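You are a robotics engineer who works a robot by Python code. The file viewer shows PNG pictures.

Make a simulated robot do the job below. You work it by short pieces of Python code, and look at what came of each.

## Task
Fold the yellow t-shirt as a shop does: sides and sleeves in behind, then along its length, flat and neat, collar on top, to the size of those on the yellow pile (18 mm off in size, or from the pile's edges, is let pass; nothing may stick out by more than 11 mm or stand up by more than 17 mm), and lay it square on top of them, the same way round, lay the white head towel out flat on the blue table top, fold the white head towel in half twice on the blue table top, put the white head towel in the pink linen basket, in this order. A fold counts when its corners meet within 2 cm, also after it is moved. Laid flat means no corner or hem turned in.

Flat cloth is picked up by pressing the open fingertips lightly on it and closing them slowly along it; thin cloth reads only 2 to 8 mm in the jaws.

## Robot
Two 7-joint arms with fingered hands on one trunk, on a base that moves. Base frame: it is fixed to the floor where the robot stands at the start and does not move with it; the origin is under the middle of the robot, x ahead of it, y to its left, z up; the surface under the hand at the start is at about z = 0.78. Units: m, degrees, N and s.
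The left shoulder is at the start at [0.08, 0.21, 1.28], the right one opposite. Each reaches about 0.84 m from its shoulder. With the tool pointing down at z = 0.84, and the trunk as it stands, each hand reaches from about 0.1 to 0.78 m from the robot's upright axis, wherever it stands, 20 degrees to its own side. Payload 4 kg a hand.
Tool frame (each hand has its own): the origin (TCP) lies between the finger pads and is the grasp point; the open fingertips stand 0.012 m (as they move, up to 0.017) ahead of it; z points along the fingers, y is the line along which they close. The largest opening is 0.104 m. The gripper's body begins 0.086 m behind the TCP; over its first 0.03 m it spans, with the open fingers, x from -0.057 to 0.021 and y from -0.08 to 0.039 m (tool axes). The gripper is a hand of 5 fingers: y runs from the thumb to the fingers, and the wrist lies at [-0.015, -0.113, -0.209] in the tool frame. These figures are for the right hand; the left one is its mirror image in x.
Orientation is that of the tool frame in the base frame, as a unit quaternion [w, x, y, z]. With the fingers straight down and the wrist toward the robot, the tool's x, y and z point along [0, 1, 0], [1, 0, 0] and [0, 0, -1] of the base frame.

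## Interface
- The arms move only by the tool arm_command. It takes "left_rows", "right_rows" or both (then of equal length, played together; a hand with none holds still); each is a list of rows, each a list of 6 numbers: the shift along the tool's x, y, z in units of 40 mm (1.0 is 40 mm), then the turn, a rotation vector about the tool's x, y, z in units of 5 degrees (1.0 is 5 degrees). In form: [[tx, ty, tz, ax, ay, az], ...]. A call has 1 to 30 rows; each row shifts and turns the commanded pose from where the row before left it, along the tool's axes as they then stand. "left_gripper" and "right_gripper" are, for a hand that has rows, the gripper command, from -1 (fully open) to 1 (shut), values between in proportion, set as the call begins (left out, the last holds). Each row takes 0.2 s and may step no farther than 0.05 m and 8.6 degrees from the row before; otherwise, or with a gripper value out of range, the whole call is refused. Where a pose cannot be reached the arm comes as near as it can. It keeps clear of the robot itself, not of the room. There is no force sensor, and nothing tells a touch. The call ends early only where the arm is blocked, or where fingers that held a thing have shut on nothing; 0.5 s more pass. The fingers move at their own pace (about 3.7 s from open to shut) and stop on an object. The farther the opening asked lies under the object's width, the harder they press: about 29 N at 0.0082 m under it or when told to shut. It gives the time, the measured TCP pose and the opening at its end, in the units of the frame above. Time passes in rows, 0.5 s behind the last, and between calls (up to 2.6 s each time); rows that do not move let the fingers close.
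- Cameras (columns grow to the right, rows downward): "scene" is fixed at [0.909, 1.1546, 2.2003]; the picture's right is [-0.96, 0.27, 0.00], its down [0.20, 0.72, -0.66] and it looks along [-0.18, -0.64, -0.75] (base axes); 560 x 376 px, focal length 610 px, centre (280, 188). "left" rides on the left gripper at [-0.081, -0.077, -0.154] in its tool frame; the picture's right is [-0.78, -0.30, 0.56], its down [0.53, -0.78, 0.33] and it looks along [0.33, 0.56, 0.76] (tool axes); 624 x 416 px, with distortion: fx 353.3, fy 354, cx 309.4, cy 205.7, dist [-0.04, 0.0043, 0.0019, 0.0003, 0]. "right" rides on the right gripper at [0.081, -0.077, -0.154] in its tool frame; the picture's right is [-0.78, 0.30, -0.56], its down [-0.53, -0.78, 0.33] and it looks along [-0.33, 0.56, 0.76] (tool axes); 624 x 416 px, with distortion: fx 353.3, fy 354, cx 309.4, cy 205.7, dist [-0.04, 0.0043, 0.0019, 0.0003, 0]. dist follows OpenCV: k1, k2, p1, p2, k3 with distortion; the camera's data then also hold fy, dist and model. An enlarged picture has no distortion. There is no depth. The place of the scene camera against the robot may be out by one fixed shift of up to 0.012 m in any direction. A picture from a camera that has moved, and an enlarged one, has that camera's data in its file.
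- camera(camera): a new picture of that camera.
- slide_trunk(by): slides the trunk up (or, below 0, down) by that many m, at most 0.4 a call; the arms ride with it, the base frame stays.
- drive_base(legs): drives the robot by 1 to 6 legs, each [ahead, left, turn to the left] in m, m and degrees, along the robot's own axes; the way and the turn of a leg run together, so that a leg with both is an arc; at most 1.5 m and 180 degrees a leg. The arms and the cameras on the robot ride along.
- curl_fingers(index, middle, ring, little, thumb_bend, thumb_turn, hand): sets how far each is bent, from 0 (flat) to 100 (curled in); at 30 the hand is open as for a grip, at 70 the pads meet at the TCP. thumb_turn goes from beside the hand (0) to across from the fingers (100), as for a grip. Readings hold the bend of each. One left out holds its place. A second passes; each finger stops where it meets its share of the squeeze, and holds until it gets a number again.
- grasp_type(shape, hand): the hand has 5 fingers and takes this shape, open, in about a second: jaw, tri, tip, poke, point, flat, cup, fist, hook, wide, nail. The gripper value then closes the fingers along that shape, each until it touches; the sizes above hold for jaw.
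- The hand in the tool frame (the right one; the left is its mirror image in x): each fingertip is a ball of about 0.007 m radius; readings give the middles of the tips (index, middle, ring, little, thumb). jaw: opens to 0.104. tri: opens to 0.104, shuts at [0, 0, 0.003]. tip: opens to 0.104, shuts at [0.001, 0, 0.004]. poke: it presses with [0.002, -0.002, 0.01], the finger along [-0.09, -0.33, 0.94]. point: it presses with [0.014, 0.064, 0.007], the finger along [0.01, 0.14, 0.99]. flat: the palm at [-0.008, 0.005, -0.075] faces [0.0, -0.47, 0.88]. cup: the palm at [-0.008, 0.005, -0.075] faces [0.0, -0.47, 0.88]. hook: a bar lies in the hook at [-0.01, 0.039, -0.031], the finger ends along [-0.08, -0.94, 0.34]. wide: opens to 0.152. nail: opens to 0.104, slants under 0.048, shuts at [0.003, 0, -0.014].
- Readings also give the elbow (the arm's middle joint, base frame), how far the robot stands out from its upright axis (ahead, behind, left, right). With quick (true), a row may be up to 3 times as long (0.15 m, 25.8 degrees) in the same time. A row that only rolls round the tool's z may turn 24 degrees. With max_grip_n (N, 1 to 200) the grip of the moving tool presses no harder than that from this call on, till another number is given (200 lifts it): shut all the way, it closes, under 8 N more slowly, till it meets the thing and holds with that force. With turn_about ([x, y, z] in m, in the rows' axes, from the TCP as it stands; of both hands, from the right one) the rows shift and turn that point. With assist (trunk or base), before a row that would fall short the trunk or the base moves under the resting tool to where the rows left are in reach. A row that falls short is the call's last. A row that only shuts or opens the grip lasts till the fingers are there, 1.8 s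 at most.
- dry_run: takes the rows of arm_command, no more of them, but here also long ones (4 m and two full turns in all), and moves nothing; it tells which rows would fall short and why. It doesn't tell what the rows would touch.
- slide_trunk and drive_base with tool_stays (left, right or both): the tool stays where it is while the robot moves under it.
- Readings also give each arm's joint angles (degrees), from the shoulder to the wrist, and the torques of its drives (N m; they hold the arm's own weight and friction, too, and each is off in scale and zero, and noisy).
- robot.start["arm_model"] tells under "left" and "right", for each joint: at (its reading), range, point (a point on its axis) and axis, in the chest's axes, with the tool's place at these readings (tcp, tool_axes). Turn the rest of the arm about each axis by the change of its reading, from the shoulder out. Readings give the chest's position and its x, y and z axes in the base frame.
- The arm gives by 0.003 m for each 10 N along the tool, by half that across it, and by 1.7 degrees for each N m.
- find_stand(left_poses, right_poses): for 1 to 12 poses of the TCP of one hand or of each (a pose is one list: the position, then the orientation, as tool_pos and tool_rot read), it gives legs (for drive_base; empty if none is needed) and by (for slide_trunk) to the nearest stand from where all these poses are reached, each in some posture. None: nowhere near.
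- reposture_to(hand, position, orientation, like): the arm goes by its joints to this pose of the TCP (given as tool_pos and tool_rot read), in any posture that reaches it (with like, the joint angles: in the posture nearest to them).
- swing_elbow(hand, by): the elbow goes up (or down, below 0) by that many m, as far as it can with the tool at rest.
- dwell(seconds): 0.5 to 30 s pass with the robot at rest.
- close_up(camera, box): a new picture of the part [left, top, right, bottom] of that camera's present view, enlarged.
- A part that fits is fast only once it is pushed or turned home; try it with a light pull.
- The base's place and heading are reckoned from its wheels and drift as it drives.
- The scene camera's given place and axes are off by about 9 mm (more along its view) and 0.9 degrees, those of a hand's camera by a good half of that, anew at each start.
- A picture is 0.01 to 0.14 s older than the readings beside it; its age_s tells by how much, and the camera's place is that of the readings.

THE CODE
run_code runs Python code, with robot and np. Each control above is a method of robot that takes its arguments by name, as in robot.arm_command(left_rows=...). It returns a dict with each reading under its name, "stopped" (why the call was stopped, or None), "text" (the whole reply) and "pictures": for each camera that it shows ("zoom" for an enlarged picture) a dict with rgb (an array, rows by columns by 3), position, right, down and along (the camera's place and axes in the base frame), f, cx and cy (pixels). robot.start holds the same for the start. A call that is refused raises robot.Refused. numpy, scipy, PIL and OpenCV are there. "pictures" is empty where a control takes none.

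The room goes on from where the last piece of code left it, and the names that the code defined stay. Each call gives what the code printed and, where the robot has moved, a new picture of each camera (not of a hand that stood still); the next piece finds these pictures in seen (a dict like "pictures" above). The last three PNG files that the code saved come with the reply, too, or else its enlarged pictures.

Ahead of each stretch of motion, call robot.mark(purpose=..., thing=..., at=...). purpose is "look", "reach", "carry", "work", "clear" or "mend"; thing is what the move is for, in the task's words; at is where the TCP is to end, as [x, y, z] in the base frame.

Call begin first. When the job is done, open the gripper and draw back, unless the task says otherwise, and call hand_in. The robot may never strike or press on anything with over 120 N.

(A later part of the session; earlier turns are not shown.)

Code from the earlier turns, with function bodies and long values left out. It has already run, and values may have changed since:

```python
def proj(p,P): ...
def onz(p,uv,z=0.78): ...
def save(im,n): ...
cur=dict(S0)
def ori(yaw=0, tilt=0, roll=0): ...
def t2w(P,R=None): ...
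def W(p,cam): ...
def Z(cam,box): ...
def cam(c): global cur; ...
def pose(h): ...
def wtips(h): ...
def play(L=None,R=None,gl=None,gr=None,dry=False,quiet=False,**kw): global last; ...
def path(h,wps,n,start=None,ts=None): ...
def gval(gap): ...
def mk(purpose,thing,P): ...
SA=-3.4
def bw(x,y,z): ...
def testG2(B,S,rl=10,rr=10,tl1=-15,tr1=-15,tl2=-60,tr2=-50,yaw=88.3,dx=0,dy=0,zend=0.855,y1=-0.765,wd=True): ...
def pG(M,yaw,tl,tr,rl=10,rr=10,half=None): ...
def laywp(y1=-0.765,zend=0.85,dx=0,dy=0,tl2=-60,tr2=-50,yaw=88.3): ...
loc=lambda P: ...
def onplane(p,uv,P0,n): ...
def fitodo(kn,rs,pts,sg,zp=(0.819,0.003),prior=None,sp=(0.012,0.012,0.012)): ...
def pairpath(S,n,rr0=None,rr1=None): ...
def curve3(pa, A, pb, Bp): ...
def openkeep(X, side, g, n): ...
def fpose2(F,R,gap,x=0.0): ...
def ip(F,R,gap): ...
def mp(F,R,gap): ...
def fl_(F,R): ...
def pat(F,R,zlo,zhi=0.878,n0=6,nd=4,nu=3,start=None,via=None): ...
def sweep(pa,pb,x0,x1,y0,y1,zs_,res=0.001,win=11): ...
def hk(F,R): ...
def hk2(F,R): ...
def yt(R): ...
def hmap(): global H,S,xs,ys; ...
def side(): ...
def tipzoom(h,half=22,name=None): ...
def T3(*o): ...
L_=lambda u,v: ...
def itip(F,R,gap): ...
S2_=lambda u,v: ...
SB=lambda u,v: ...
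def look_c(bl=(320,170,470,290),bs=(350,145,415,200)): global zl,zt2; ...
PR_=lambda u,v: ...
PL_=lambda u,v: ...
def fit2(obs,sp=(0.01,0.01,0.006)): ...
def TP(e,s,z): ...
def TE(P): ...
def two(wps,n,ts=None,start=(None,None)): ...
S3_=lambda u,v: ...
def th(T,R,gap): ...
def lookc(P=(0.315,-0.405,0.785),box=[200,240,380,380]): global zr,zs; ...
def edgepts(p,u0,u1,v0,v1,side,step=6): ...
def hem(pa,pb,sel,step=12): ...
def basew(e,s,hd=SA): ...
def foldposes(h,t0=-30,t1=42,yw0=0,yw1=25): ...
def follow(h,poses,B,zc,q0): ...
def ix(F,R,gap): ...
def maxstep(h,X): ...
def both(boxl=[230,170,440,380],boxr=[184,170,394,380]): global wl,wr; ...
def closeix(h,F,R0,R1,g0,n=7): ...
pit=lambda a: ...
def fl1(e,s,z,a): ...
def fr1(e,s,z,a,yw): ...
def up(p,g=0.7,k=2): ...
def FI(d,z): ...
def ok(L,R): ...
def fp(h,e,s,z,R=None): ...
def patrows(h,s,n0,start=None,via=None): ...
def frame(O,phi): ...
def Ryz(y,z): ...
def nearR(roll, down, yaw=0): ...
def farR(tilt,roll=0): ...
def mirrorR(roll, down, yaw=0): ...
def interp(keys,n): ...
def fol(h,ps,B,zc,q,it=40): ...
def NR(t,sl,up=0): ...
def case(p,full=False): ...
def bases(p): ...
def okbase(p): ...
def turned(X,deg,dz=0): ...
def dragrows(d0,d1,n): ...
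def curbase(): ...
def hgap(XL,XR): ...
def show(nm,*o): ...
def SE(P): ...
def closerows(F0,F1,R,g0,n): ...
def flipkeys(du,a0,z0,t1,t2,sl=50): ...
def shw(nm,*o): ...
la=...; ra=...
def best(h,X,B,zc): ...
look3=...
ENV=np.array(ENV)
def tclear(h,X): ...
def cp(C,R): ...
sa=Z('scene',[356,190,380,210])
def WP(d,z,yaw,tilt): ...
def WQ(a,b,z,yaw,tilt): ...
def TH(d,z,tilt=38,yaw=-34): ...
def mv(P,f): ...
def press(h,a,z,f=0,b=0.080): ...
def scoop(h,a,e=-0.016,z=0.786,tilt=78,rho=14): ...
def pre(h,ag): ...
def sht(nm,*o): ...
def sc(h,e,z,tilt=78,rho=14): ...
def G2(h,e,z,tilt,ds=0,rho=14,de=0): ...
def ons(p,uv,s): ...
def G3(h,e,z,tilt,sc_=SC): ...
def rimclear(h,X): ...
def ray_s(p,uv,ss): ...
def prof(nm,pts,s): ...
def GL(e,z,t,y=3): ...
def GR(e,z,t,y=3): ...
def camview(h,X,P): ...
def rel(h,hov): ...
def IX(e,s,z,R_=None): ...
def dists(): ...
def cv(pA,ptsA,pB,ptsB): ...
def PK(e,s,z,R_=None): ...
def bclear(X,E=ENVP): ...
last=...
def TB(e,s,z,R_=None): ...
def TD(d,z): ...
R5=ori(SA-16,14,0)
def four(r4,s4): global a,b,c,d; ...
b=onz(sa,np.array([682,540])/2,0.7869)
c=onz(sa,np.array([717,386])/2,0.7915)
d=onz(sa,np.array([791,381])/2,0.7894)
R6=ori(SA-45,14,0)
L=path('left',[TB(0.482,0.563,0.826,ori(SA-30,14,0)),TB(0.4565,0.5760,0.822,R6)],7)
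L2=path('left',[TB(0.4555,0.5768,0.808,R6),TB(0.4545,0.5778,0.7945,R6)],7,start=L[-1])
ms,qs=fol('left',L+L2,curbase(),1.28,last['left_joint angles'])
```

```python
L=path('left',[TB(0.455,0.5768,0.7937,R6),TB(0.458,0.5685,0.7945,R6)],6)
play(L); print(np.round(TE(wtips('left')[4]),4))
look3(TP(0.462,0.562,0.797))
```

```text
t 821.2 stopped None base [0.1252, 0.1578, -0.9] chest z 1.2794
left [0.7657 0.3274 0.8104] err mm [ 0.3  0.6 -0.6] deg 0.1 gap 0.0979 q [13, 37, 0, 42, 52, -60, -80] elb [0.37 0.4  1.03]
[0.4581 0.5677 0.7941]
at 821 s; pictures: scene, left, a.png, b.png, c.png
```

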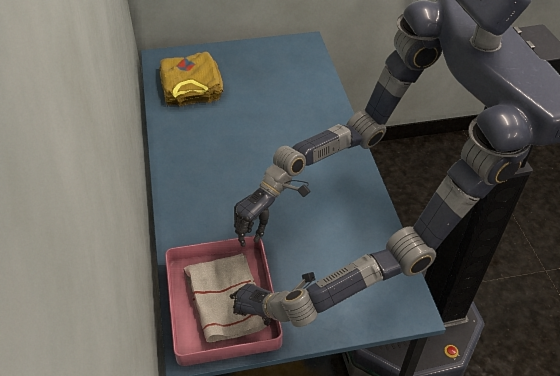

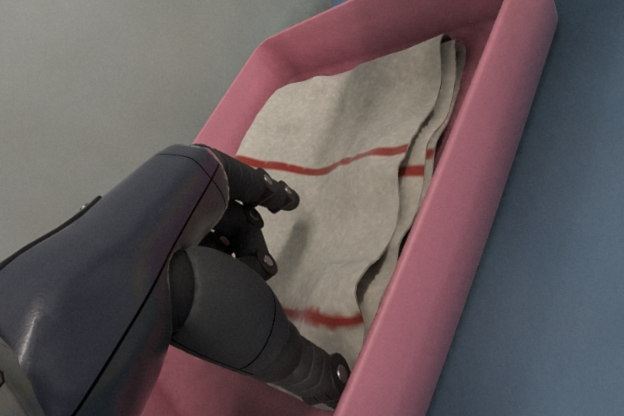

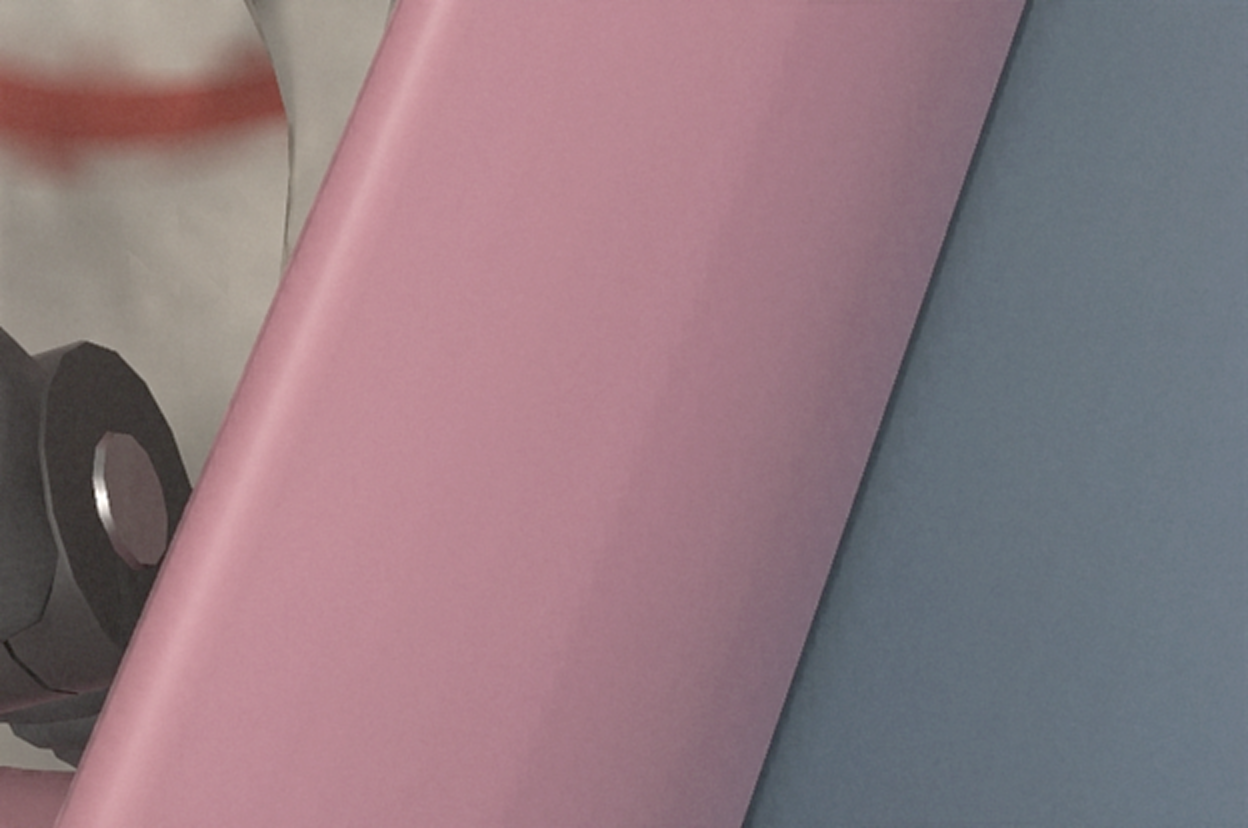

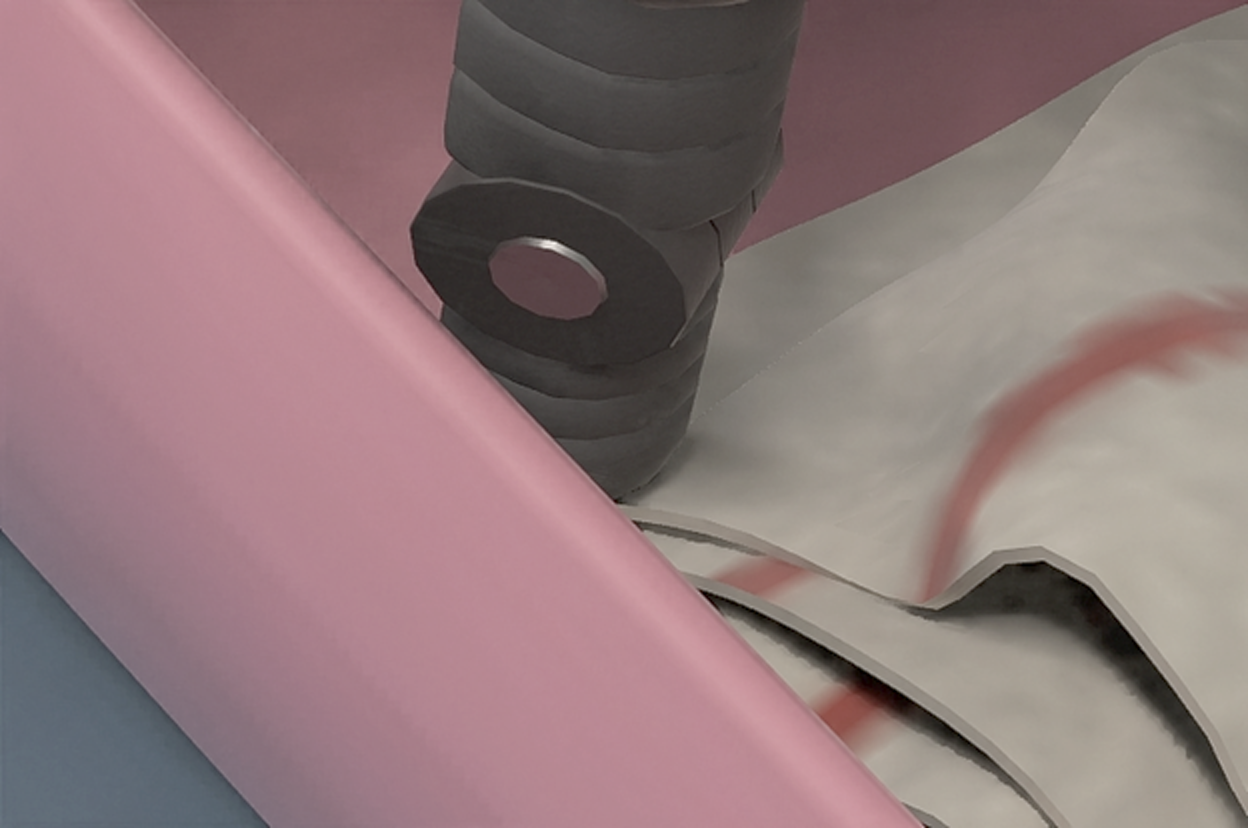

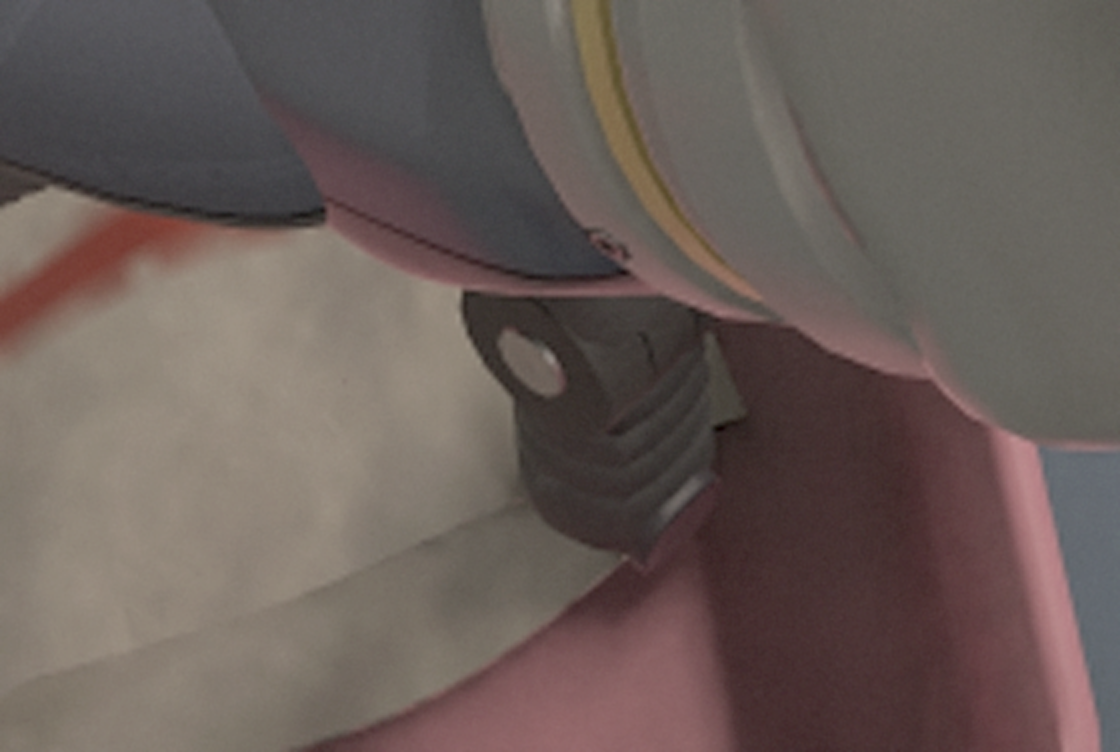

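```python
L=path('left',[TB(0.4585,0.5685,0.803,R6),TB(0.475,0.570,0.83,R6),TB(0.495,0.585,0.85,R6)],8)
play(L); print(np.round(TE(wtips('left')[4]),4))
look3(TP(0.455,0.570,0.795))
```

```text
t 823.3 stopped None base [0.1252, 0.1578, -0.9] chest z 1.2794
left [0.8042 0.3418 0.8662] err mm [ 0.9  0.7 -0.3] deg 0.2 gap 0.095 q [14, 46, -1, 38, 50, -63, -76] elb [0.41 0.41 1.06]
[0.4956 0.5855 0.85  ]
at 824 s; pictures: scene, left, a.png, b.png, c.png
```

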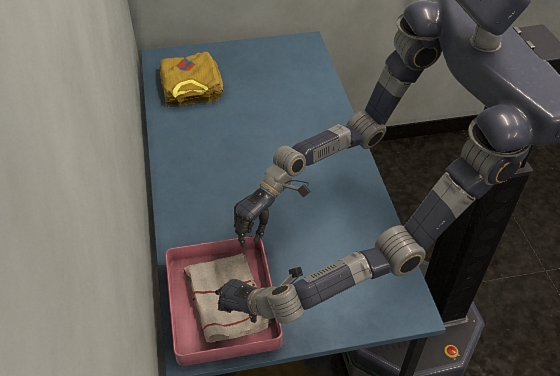

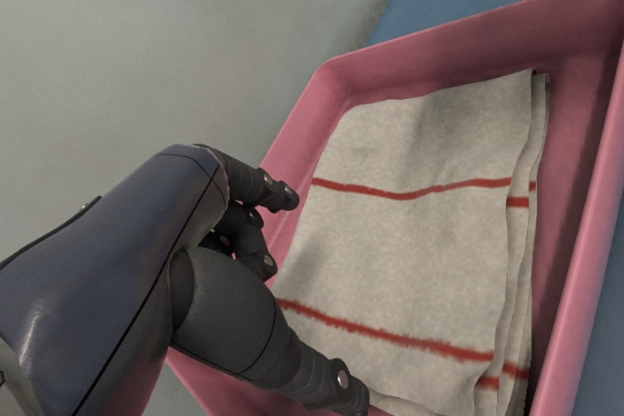

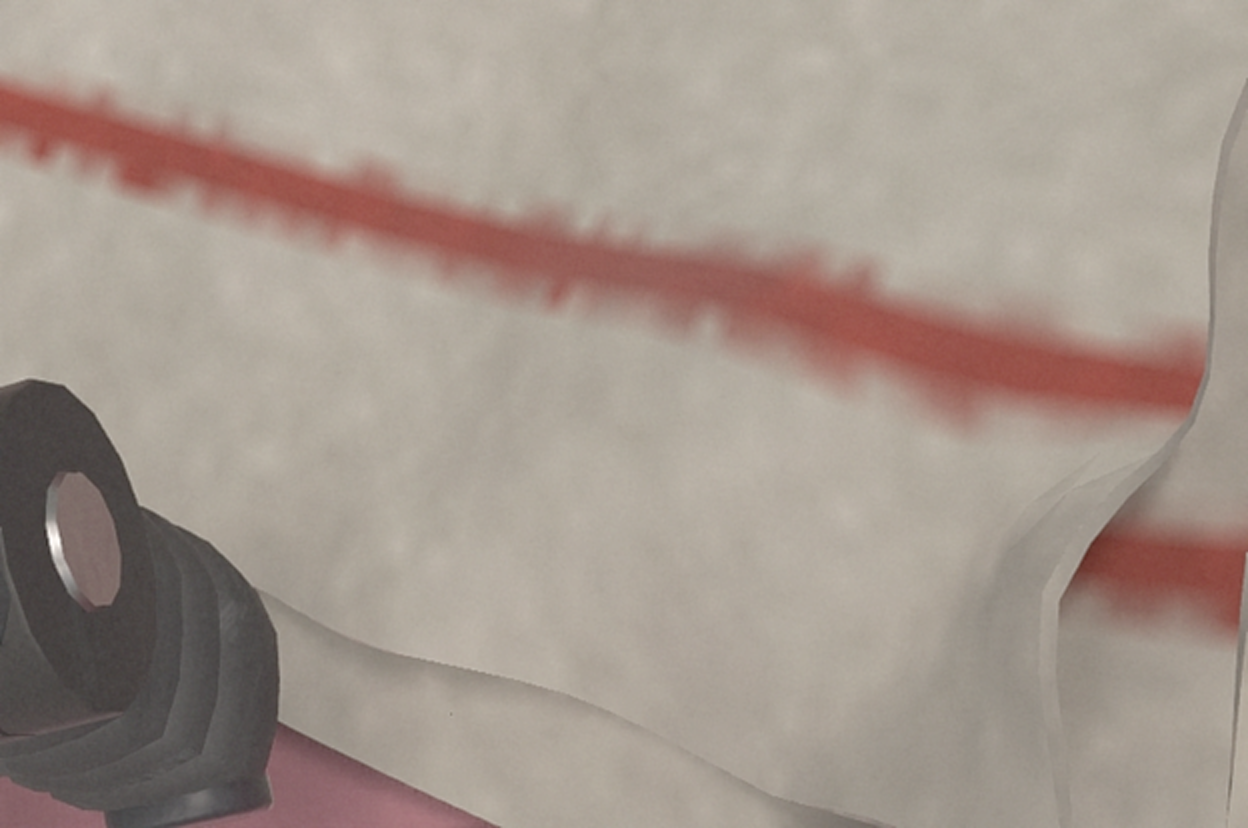

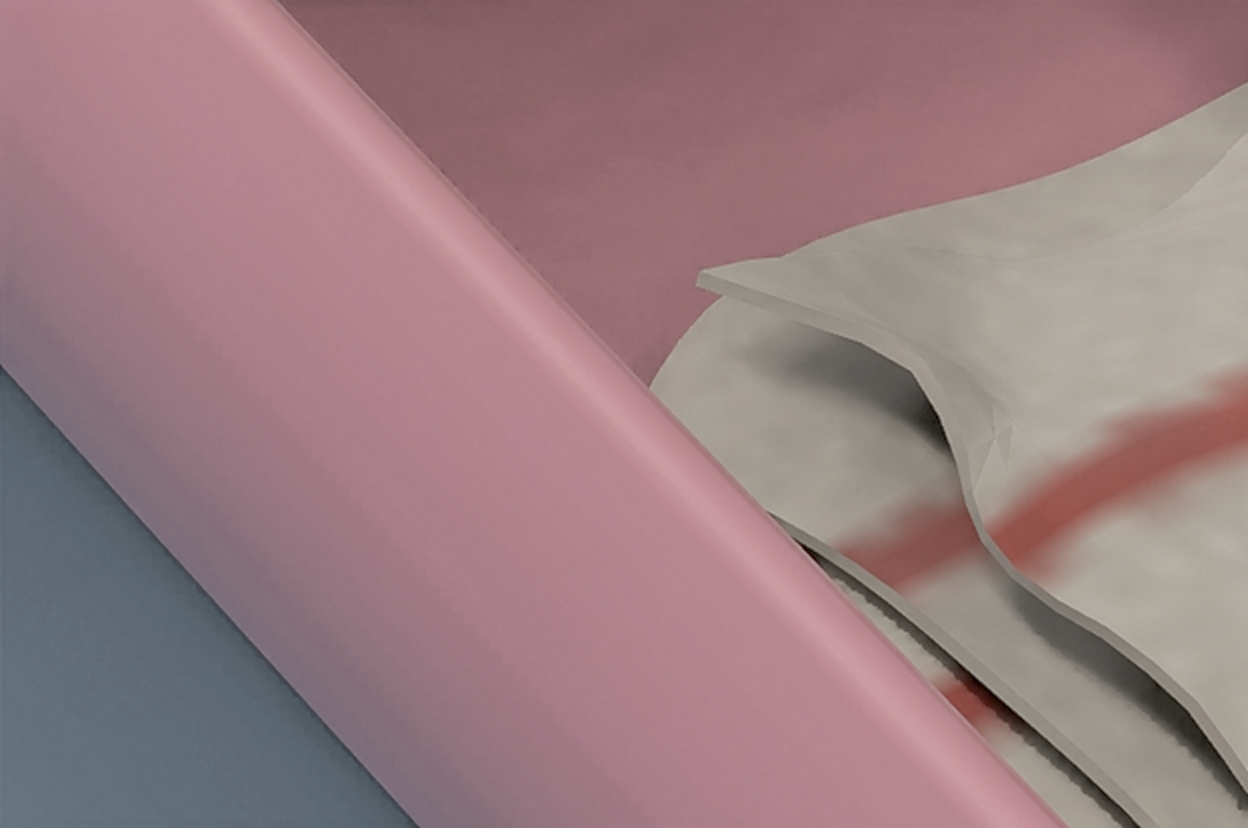

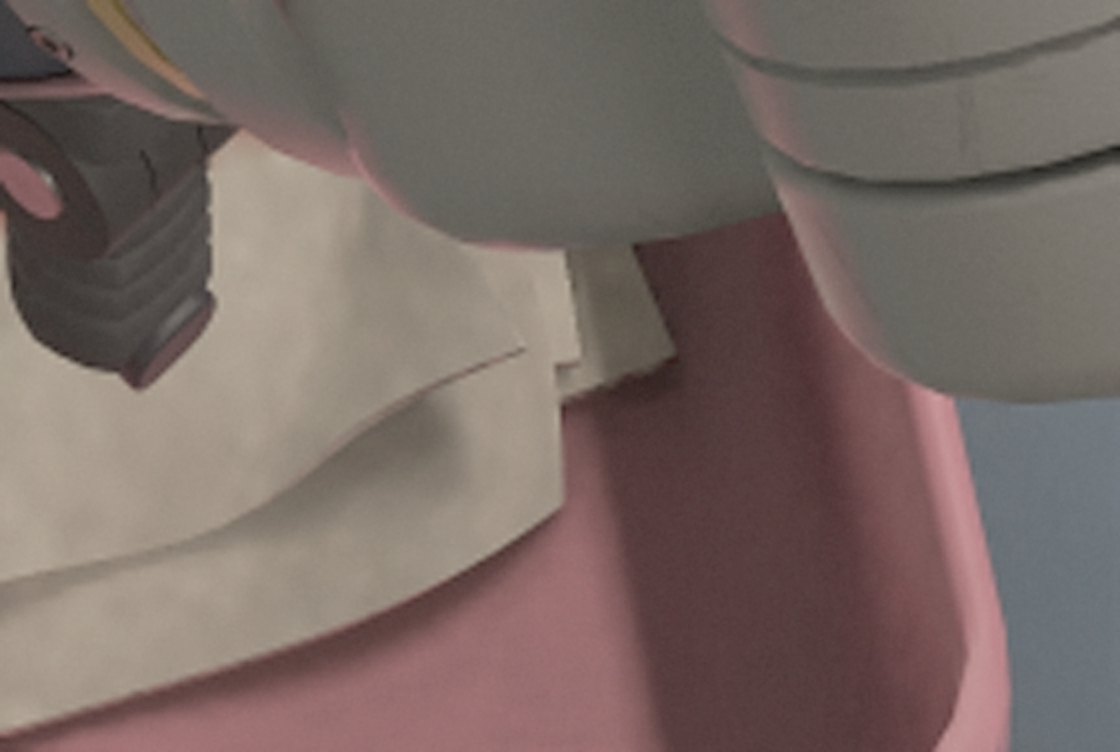

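```python
a=sht('RO',(ra,(700,272)),(sa,(525,347)))
b=onz(sa,np.array([562,507])/2,0.7869); c=onz(sa,np.array([581,360])/2,0.7915); d=onz(sa,np.array([677,354])/2,0.7894)
print(TE(b),TE(c),TE(d)); dists()
p=Z('left',[440,40,600,416]); save(up(p,1),'a.png')
```

```text
RO [0.4596 0.5721 0.8063] [0.5 0.5]
[0.45703995 0.57673486 0.7869    ] [0.4533999  0.56602352 0.7915    ] [0.44517195 0.56582638 0.7894    ]
[[ 0.  20.1 17.2 23.1]
 [20.1  0.  12.2 16.3]
 [17.2 12.2  0.   8.5]
 [23.1 16.3  8.5  0. ]]
[[ 0.   5.3  8.7 15.7]
 [ 5.3  0.  11.3 16.1]
 [ 8.7 11.3  0.   8.2]
 [15.7 16.1  8.2  0. ]]
at 826 s; pictures: a.png
```

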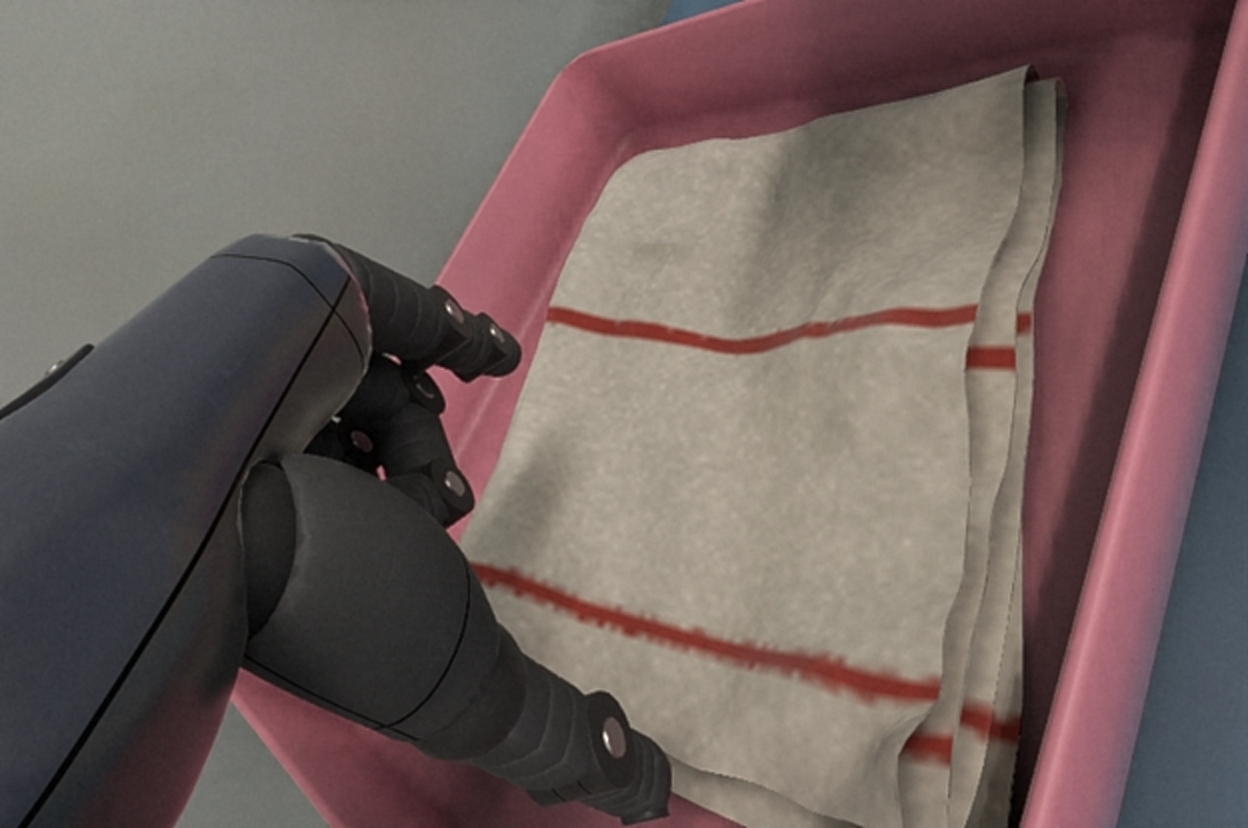

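```python
print('selvedge'); cv(ra,[(860,328),(917,365),(955,440),(978,520),(1020,573),(1112,630),(1190,692)],la,[(1066,828),(1050,700),(1050,595),(1100,510),(1165,452),(1200,395),(1212,290),(1218,180),(1245,85)])
print('hem'); cv(sa,[(430,385),(350,437),(280,495),(200,535),(60,570)],la,[(890,826),(780,798),(680,745),(580,698),(470,668),(380,650),(262,592)])
C0=TP(0.467,0.564,0.810)
for yw in (-30,-45):
    def dg(d,z,tl,yw=yw): return cp(TP(0.4596+d*0.707,0.5721-d*0.707,z),ori(SA+yw,tl,0))
    ps=[pose('left')]+path('left',[dg(0.01,0.81,20),dg(0.0,0.82,22),dg(0.03,0.855,42),dg(0.09,0.875,60),dg(0.11,0.875,65)],12)
    ms,qs=fol('left',ps,curbase(),1.28,last['left_joint angles'])
    print(yw,[(round(float(m[0])),m[1]) for m in ms]); print(np.round(qs[-1]),[rimclear('left',x)[0] for x in ps],[round(hgap(x,pose('right')),3) for x in ps])
print(camview('right',pose('right'),TP(0.45,0.57,0.79)))
for e,s,z,tl,yw in [(0.55,0.33,0.92,20,24),(0.56,0.34,0.93,20,35),(0.55,0.36,0.95,20,45)]:
    X=(TP(e,s,z),ori(SA+yw,tl,0)); print(camview('right',X,TP(0.45,0.57,0.79)), round(hgap(ps[-1],X),3), fol('right',path('right',[X],5),curbase(),1.28,last['right_joint angles'])[0][-1])
```

```text
selvedge
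(860, 328) [0.4546 0.5465 0.8253] 0.0
(917, 365) [0.4535 0.5391 0.829 ] 0.0
(955, 440) [0.4558 0.538  0.822 ] 0.0
(978, 520) [0.4583 0.5384 0.8128] 0.0
(1020, 573) [0.46   0.536  0.8088] 0.1
(1112, 630) [0.4612 0.5278 0.8102] 0.0
(1190, 692) [0.4619 0.5212 0.8096] 0.4
hem
(430, 385) [0.4684 0.5745 0.8078] 0.9
(350, 437) [0.4744 0.575  0.8013] 0.1
(280, 495) [0.4807 0.5765 0.7965] 0.1
(200, 535) [0.4876 0.5769 0.7929] 0.1
(60, 570) [0.4997 0.5782 0.7936] 0.0
-30 [(32, 4), (35, 4), (40, 4), (45, 4), (52, 4), (58, 4), (58, 4), (55, 4), (50, 4), (44, 4), (36, 4), (27, 4), (19, 4)]
[   2.   36.   42.   21.   95.  -69. -138.] [0.075, 0.062, 0.037, 0.013, -0.004, -0.005, 0.002, 0.017, 0.022, 0.027, 0.024, 0.016, 0.006] [np.float64(0.145), np.float64(0.142), np.float64(0.143), np.float64(0.147), np.float64(0.155), np.float64(0.166), np.float64(0.162), np.float64(0.153), np.float64(0.14), np.float64(0.126), np.float64(0.116), np.float64(0.11), np.float64(0.106)]
-45 [(32, 4), (33, 4), (36, 4), (39, 4), (42, 4), (45, 4), (42, 4), (36, 4), (30, 4), (20, 4), (4, 4), (-46, 4), (-77, 4)]
[  18.   51.   27.    3.   89.  -77. -142.] [0.075, 0.06, 0.034, 0.01, -0.006, 0.0, 0.011, 0.019, 0.027, 0.028, 0.012, -0.001, -0.01] [np.float64(0.145), np.float64(0.142), np.float64(0.142), np.float64(0.148), np.float64(0.156), np.float64(0.162), np.float64(0.158), np.float64(0.153), np.float64(0.14), np.float64(0.128), np.float64(0.119), np.float64(0.113), np.float64(0.11)]
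(array([ 50., 205.]), array([0.334, 0.365, 1.037]), ('z at rim', 0.828))
(array([-267.,  139.]), array([0.403, 0.353, 1.038]), ('z at rim', 0.885)) 0.148 (np.float64(59.19688618639017), 4)
(array([-162.,  130.]), array([0.411, 0.335, 1.048]), ('z at rim', 0.91)) 0.143 (np.float64(53.02995834157726), 4)
(array([-51., 153.]), array([0.404, 0.329, 1.068]), ('z at rim', 0.9)) 0.132 (np.float64(51.80845488474782), 4)
at 826 s; pictures: none, as the robot has not moved
```

```python
def thclear(X,gap):
    # thumb + hand envelope against the rim with the hand open by gap
    E=ENV.copy(); E[0,1]-=gap/2; E[1,1]-=gap/2*0.72; E[2,1]-=gap/2*0.4; E[3,1]-=gap/2*0.15
    p=X[0]+X[1].apply(E[:,:3]); o=[]
    for q_,r_ in zip(p,E[:,3]):
        e,s,z=TE(q_); dz=max(z-0.836,0)
        de=max(e-0.436,0.429-e,0); ds=max(0.636-s,s-0.643,0)
        cand=[]
        if s<0.66: cand.append(np.hypot(np.hypot(de,max(s-0.643,0)),dz))
        if e>0.41: cand.append(np.hypot(np.hypot(ds,max(0.429-e,0)),dz))
        cand.append(z-0.779)
        o.append(min(cand)-r_)
    return round(float(min(o)),4),int(np.argmin(o))
for yw,tl in [(-60,5),(-68,5),(-68,10),(-75,10),(-75,15)]:
    R_=ori(SA+yw,tl,0); u=np.array([np.cos(np.radians(yw)),np.sin(np.radians(yw))])
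    T0=np.array([0.4596,0.5721])-0.0115*u+[0.001,0]; T1=T0+0.015*u
    X0=th(TP(*T0,0.8025),R_,0.028); X1=th(TP(*T1,0.806),R_,0.028); X2=th(TP(*T1,0.806),R_,0.0)
    def dg(d,z,tl,yw): return cp(TP(0.462+d*0.68,0.565-d*0.73,z),ori(SA+yw,tl,0))
    ps=[pose('left')]+path('left',[X0],5)+[X1,X2]+path('left',[dg(0.005,0.835,22,-60),dg(0.03,0.855,40,-48),dg(0.10,0.86,50,-42)],8,start=X2)
    for zc in (1.18,):
        ms,qs=fol('left',ps,curbase(),zc,last['left_joint angles'])
        print(yw,tl,zc,[(round(float(m[0])),m[1]) for m in ms[4:]]); print('  ',np.round(qs[5]),np.round(qs[-1]),thclear(X0,0.028),thclear(X2,0),[thclear(x,0)[0] for x in ps[-8:]])
```

```text
-60 5 1.18 [(38, 6), (38, 6), (40, 6), (40, 6), (41, 6), (42, 6), (43, 6), (47, 6), (52, 6), (55, 4), (53, 4), (51, 4)]
   [ 31.  49. -36.  51.  65. -77. -70.] [ 23.  33. -15.  53.  98. -55. -94.] (0.0008, 2) (0.0049, 2) [0.0072, 0.0071, 0.0099, 0.018, 0.0219, 0.0271, 0.028, 0.0214]
-68 5 1.18 [(35, 6), (35, 6), (37, 6), (38, 6), (39, 6), (41, 6), (43, 6), (48, 6), (53, 6), (55, 4), (53, 4), (51, 4)]
   [ 30.  53. -40.  44.  72. -80. -78.] [ 23.  33. -16.  53.  99. -55. -94.] (0.0034, 2) (0.0071, 2) [0.0081, 0.0073, 0.0097, 0.0177, 0.0218, 0.0269, 0.0279, 0.0214]
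-68 10 1.18 [(35, 6), (35, 6), (37, 6), (37, 6), (39, 6), (41, 6), (44, 6), (49, 6), (53, 6), (55, 4), (53, 4), (51, 4)]
   [ 31.  52. -37.  43.  75. -80. -82.] [ 23.  33. -16.  53.  98. -55. -94.] (0.0007, 2) (0.0039, 2) [0.0077, 0.0073, 0.011, 0.019, 0.022, 0.0275, 0.028, 0.0214]
-75 10 1.18 [(33, 6), (32, 6), (34, 6), (34, 4), (36, 6), (40, 6), (44, 6), (48, 6), (53, 6), (55, 4), (53, 4), (51, 4)]
   [ 29.  57. -40.  35.  80. -83. -90.] [ 23.  33. -17.  53.  99. -55. -94.] (0.0041, 2) (0.0067, 2) [0.0087, 0.0075, 0.0098, 0.0177, 0.0218, 0.0269, 0.0279, 0.0214]
-75 15 1.18 [(32, 6), (30, 4), (32, 4), (30, 4), (35, 6), (40, 6), (44, 6), (49, 6), (53, 6), (55, 4), (53, 4), (51, 4)]
   [ 30.  56. -38.  32.  83. -84. -94.] [ 23.  33. -16.  53.  99. -55. -94.] (0.0018, 2) (0.004, 2) [0.0064, 0.0074, 0.0106, 0.0186, 0.0219, 0.0272, 0.028, 0.0214]
at 826 s; pictures: none, as the robot has not moved
```

```python
yw,tl=-72,8
R7=ori(SA+yw,tl,0); u7=np.array([np.cos(np.radians(yw)),np.sin(np.radians(yw))])
T0=np.array([0.4596,0.5721])-0.0115*u7+[0.0015,0]
X0=th(TP(*T0,0.8030),R7,0.028); print(T0,thclear(X0,0.028))
mk('mend','top corner of the white head towel',X0[0])
r=robot.slide_trunk(by=-0.10,tool_stays='both'); last=r; print(r['stopped'],r['chest position']); 
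print([np.round(t2w(np.array(r[h+'_tool_pos']))-pose(h)[0],4) for h in('left','right')])
Xa=th(TP(T0[0]+0.006,T0[1]+0.002,0.835),R7,0.028)
L=path('left',[Xa],11)
if ok(L,None):
    play(L,gl=gval(0.028))
    print([np.round(TE(p),4) for p in wtips('left')[[0,4]]])
    look3(TP(0.462,0.572,0.805))
```

```text
[0.4575463  0.58303715] (0.0042, 2)
None [0.1308, 0.1589, 1.18]
[array([0.0005, 0.0004, 0.0005]), array([-0.0001, -0.0007,  0.0008])]
t 830.5 stopped None base [0.1252, 0.1578, -0.9] chest z 1.1801
left [0.7393 0.3669 0.8414] err mm [-0.1  1.  -0.1] deg 0.2 gap 0.0292 q [20, 52, -7, 45, 51, -94, -85] elb [0.42 0.44 0.98]
[array([0.4769, 0.546 , 0.8397]), array([0.4629, 0.5862, 0.8356])]
at 831 s; pictures: scene, left, a.png, b.png, c.png
```

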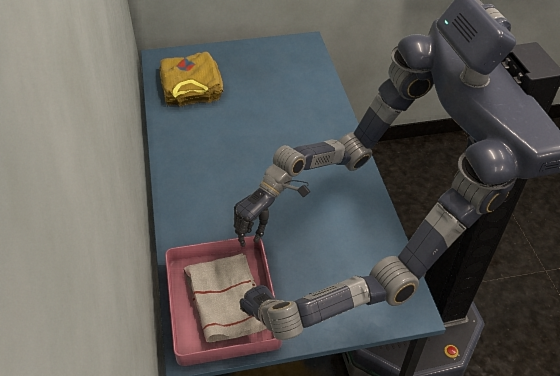

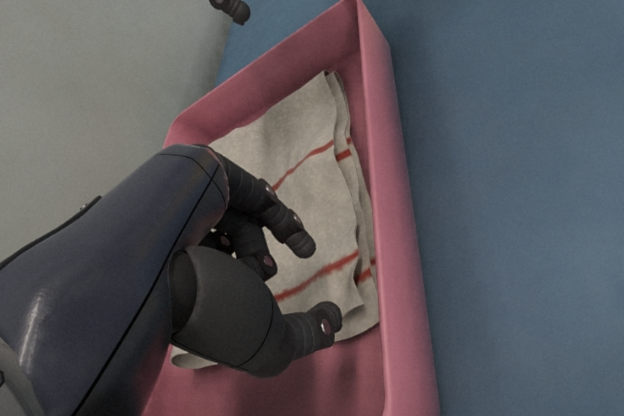

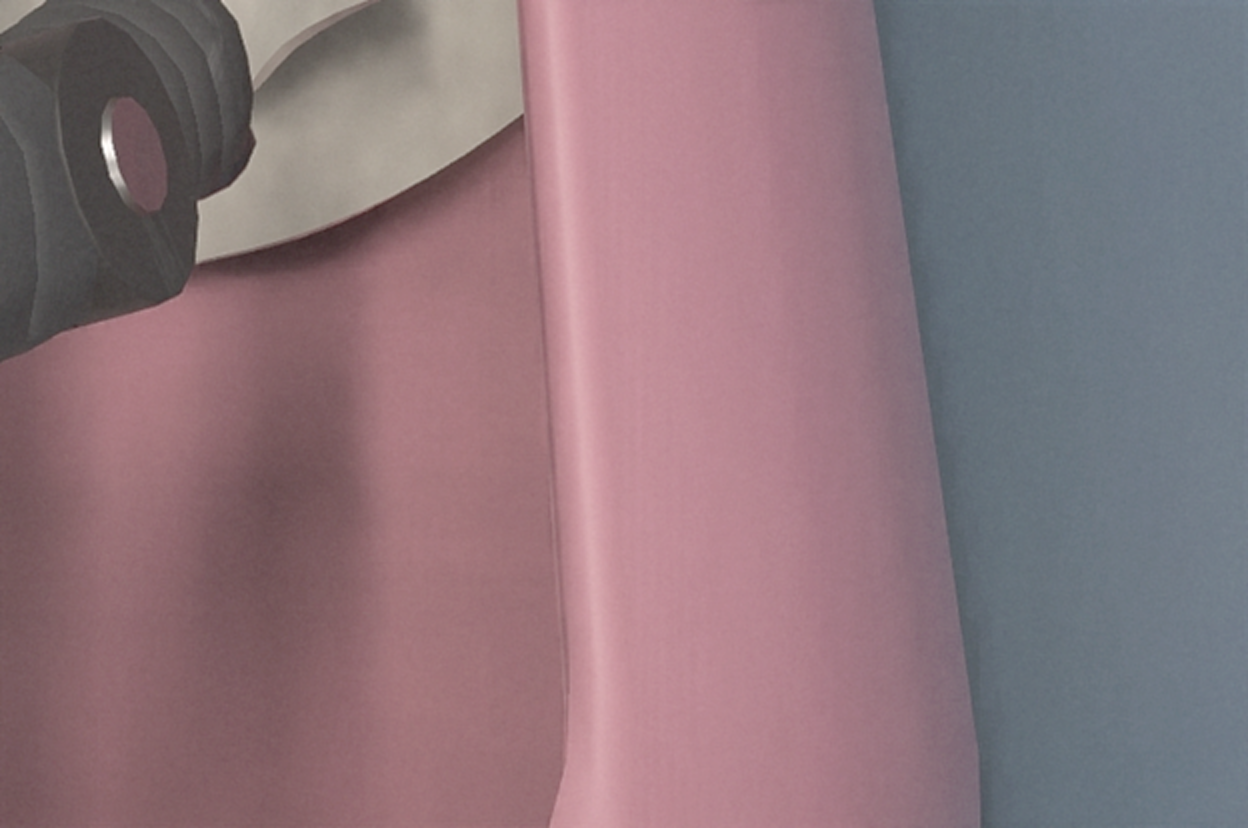

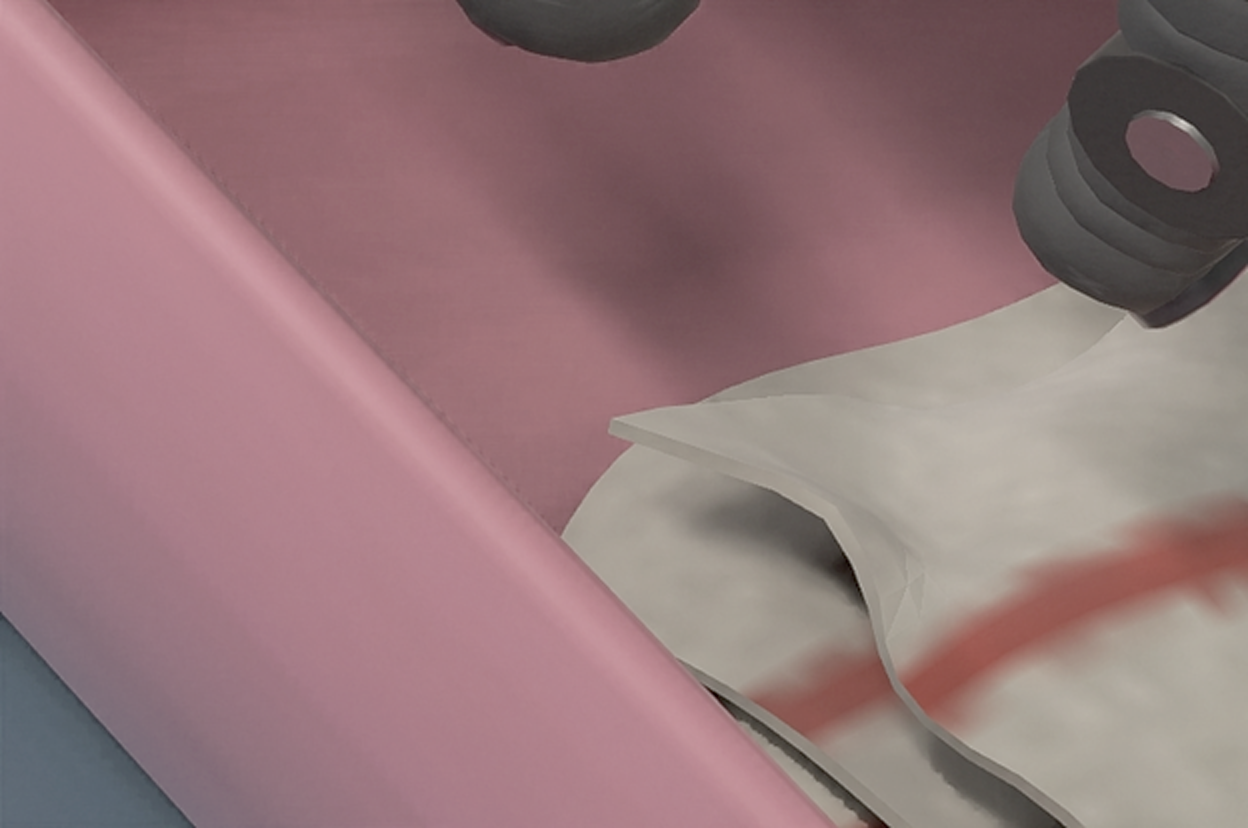

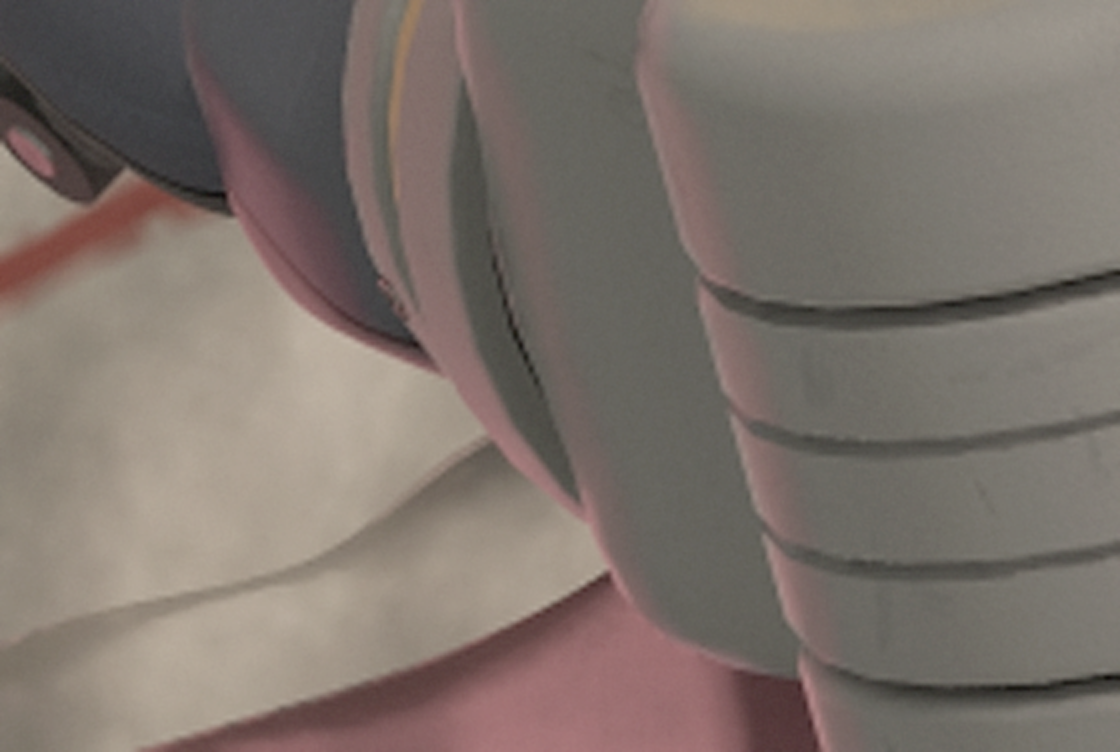

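```python
la=Z('left',[300,260,410,333]); save(up(la,0.65),'a.png')
for P in (a,b,c,d): print(np.round(proj(la,P)*2))
```

```text
[687. 488.]
[912. 658.]
[920. 428.]
[1079.  410.]
at 831 s; pictures: a.png
```

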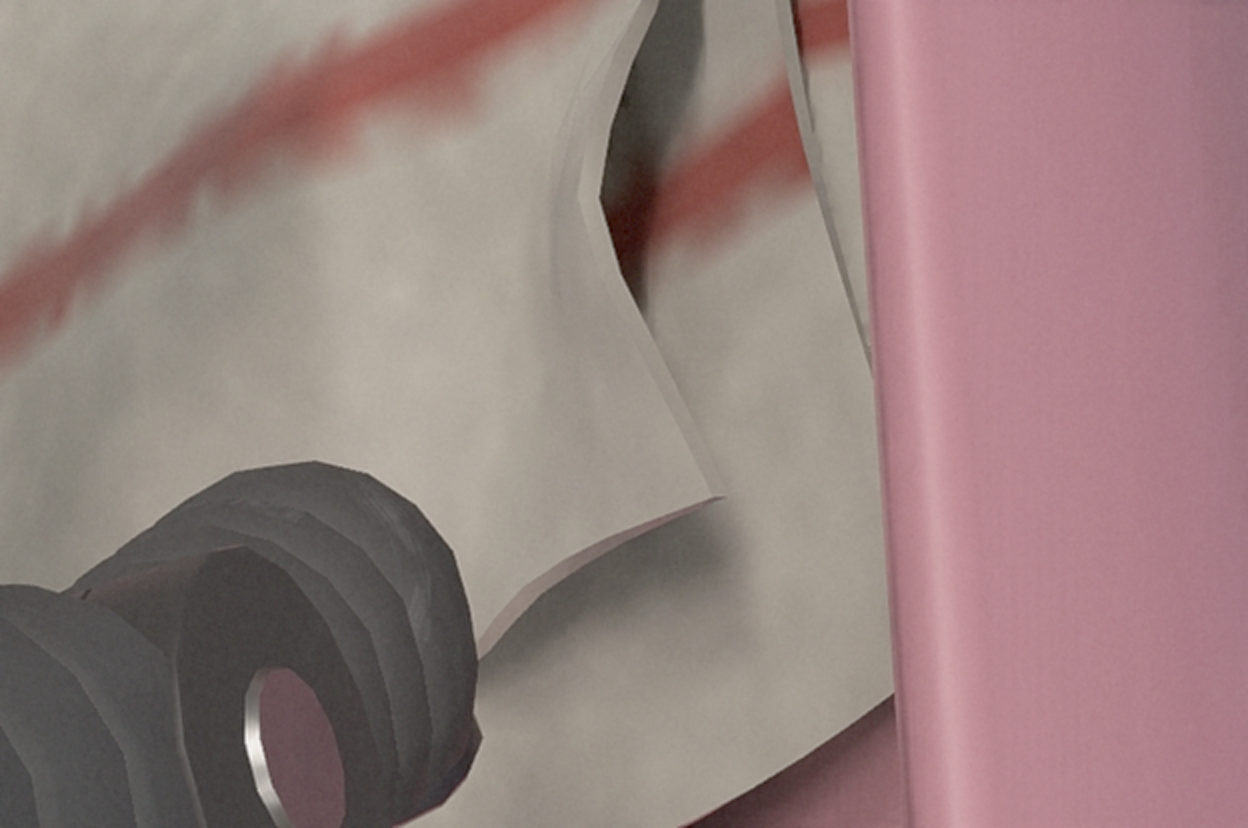

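```python
t0=sht('tip',(ra,(613,419)),(la,(708,496))); t1=sht('kink',(ra,(833,505)),(la,(581,200)))
print('hem'); cv(la,[(600,543),(527,585),(480,645)],ra,[(613,419),(700,403),(800,395),(880,402),(930,410)])
```

```text
tip [0.4597 0.5723 0.8056] [0.8 0.8]
kink [0.4651 0.5564 0.8085] [1. 1.]
hem
(600, 543) [0.4661 0.5734 0.804 ] 0.1
(527, 585) [0.4722 0.5742 0.8015] 0.1
(480, 645) [0.477  0.576  0.7983] 0.0
at 831 s; pictures: none, as the robot has not moved
```

```python
G=0.029
W0=[th(TP(0.4585,0.5845,0.815),R7,G),th(TP(0.4582,0.5835,0.8005),R7,G)]
L=path('left',W0,6)
L2=path('left',[th(TP(0.4608,0.5740,0.8005),R7,G),th(TP(0.4645,0.5635,0.8075),R7,G)],7,start=L[-1])
print([thclear(x,G)[0] for x in L+L2])
if ok(L+L2,None):
    play(L+L2)
    print([np.round(TE(p),4) for p in wtips('left')[[0,4]]])
    cur['left']=cam('left'); look3(TP(0.464,0.56,0.81))
```

```text
[0.014, 0.01, 0.0079, 0.0075, 0.0057, 0.0033, 0.0037, 0.0044, 0.0054, 0.0068, 0.0089, 0.0111, 0.0125]
t 833.4 stopped None base [0.1252, 0.1578, -0.9] chest z 1.1801
left [0.7399 0.3444 0.8139] err mm [ 0.7  0.6 -0.2] deg 0.3 gap 0.0292 q [17, 50, -7, 43, 50, -90, -86] elb [0.42 0.43 0.97]
[array([0.4789, 0.5236, 0.8121]), array([0.4648, 0.5638, 0.8081])]
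at 833 s; pictures: scene, left, a.png, b.png, c.png
```

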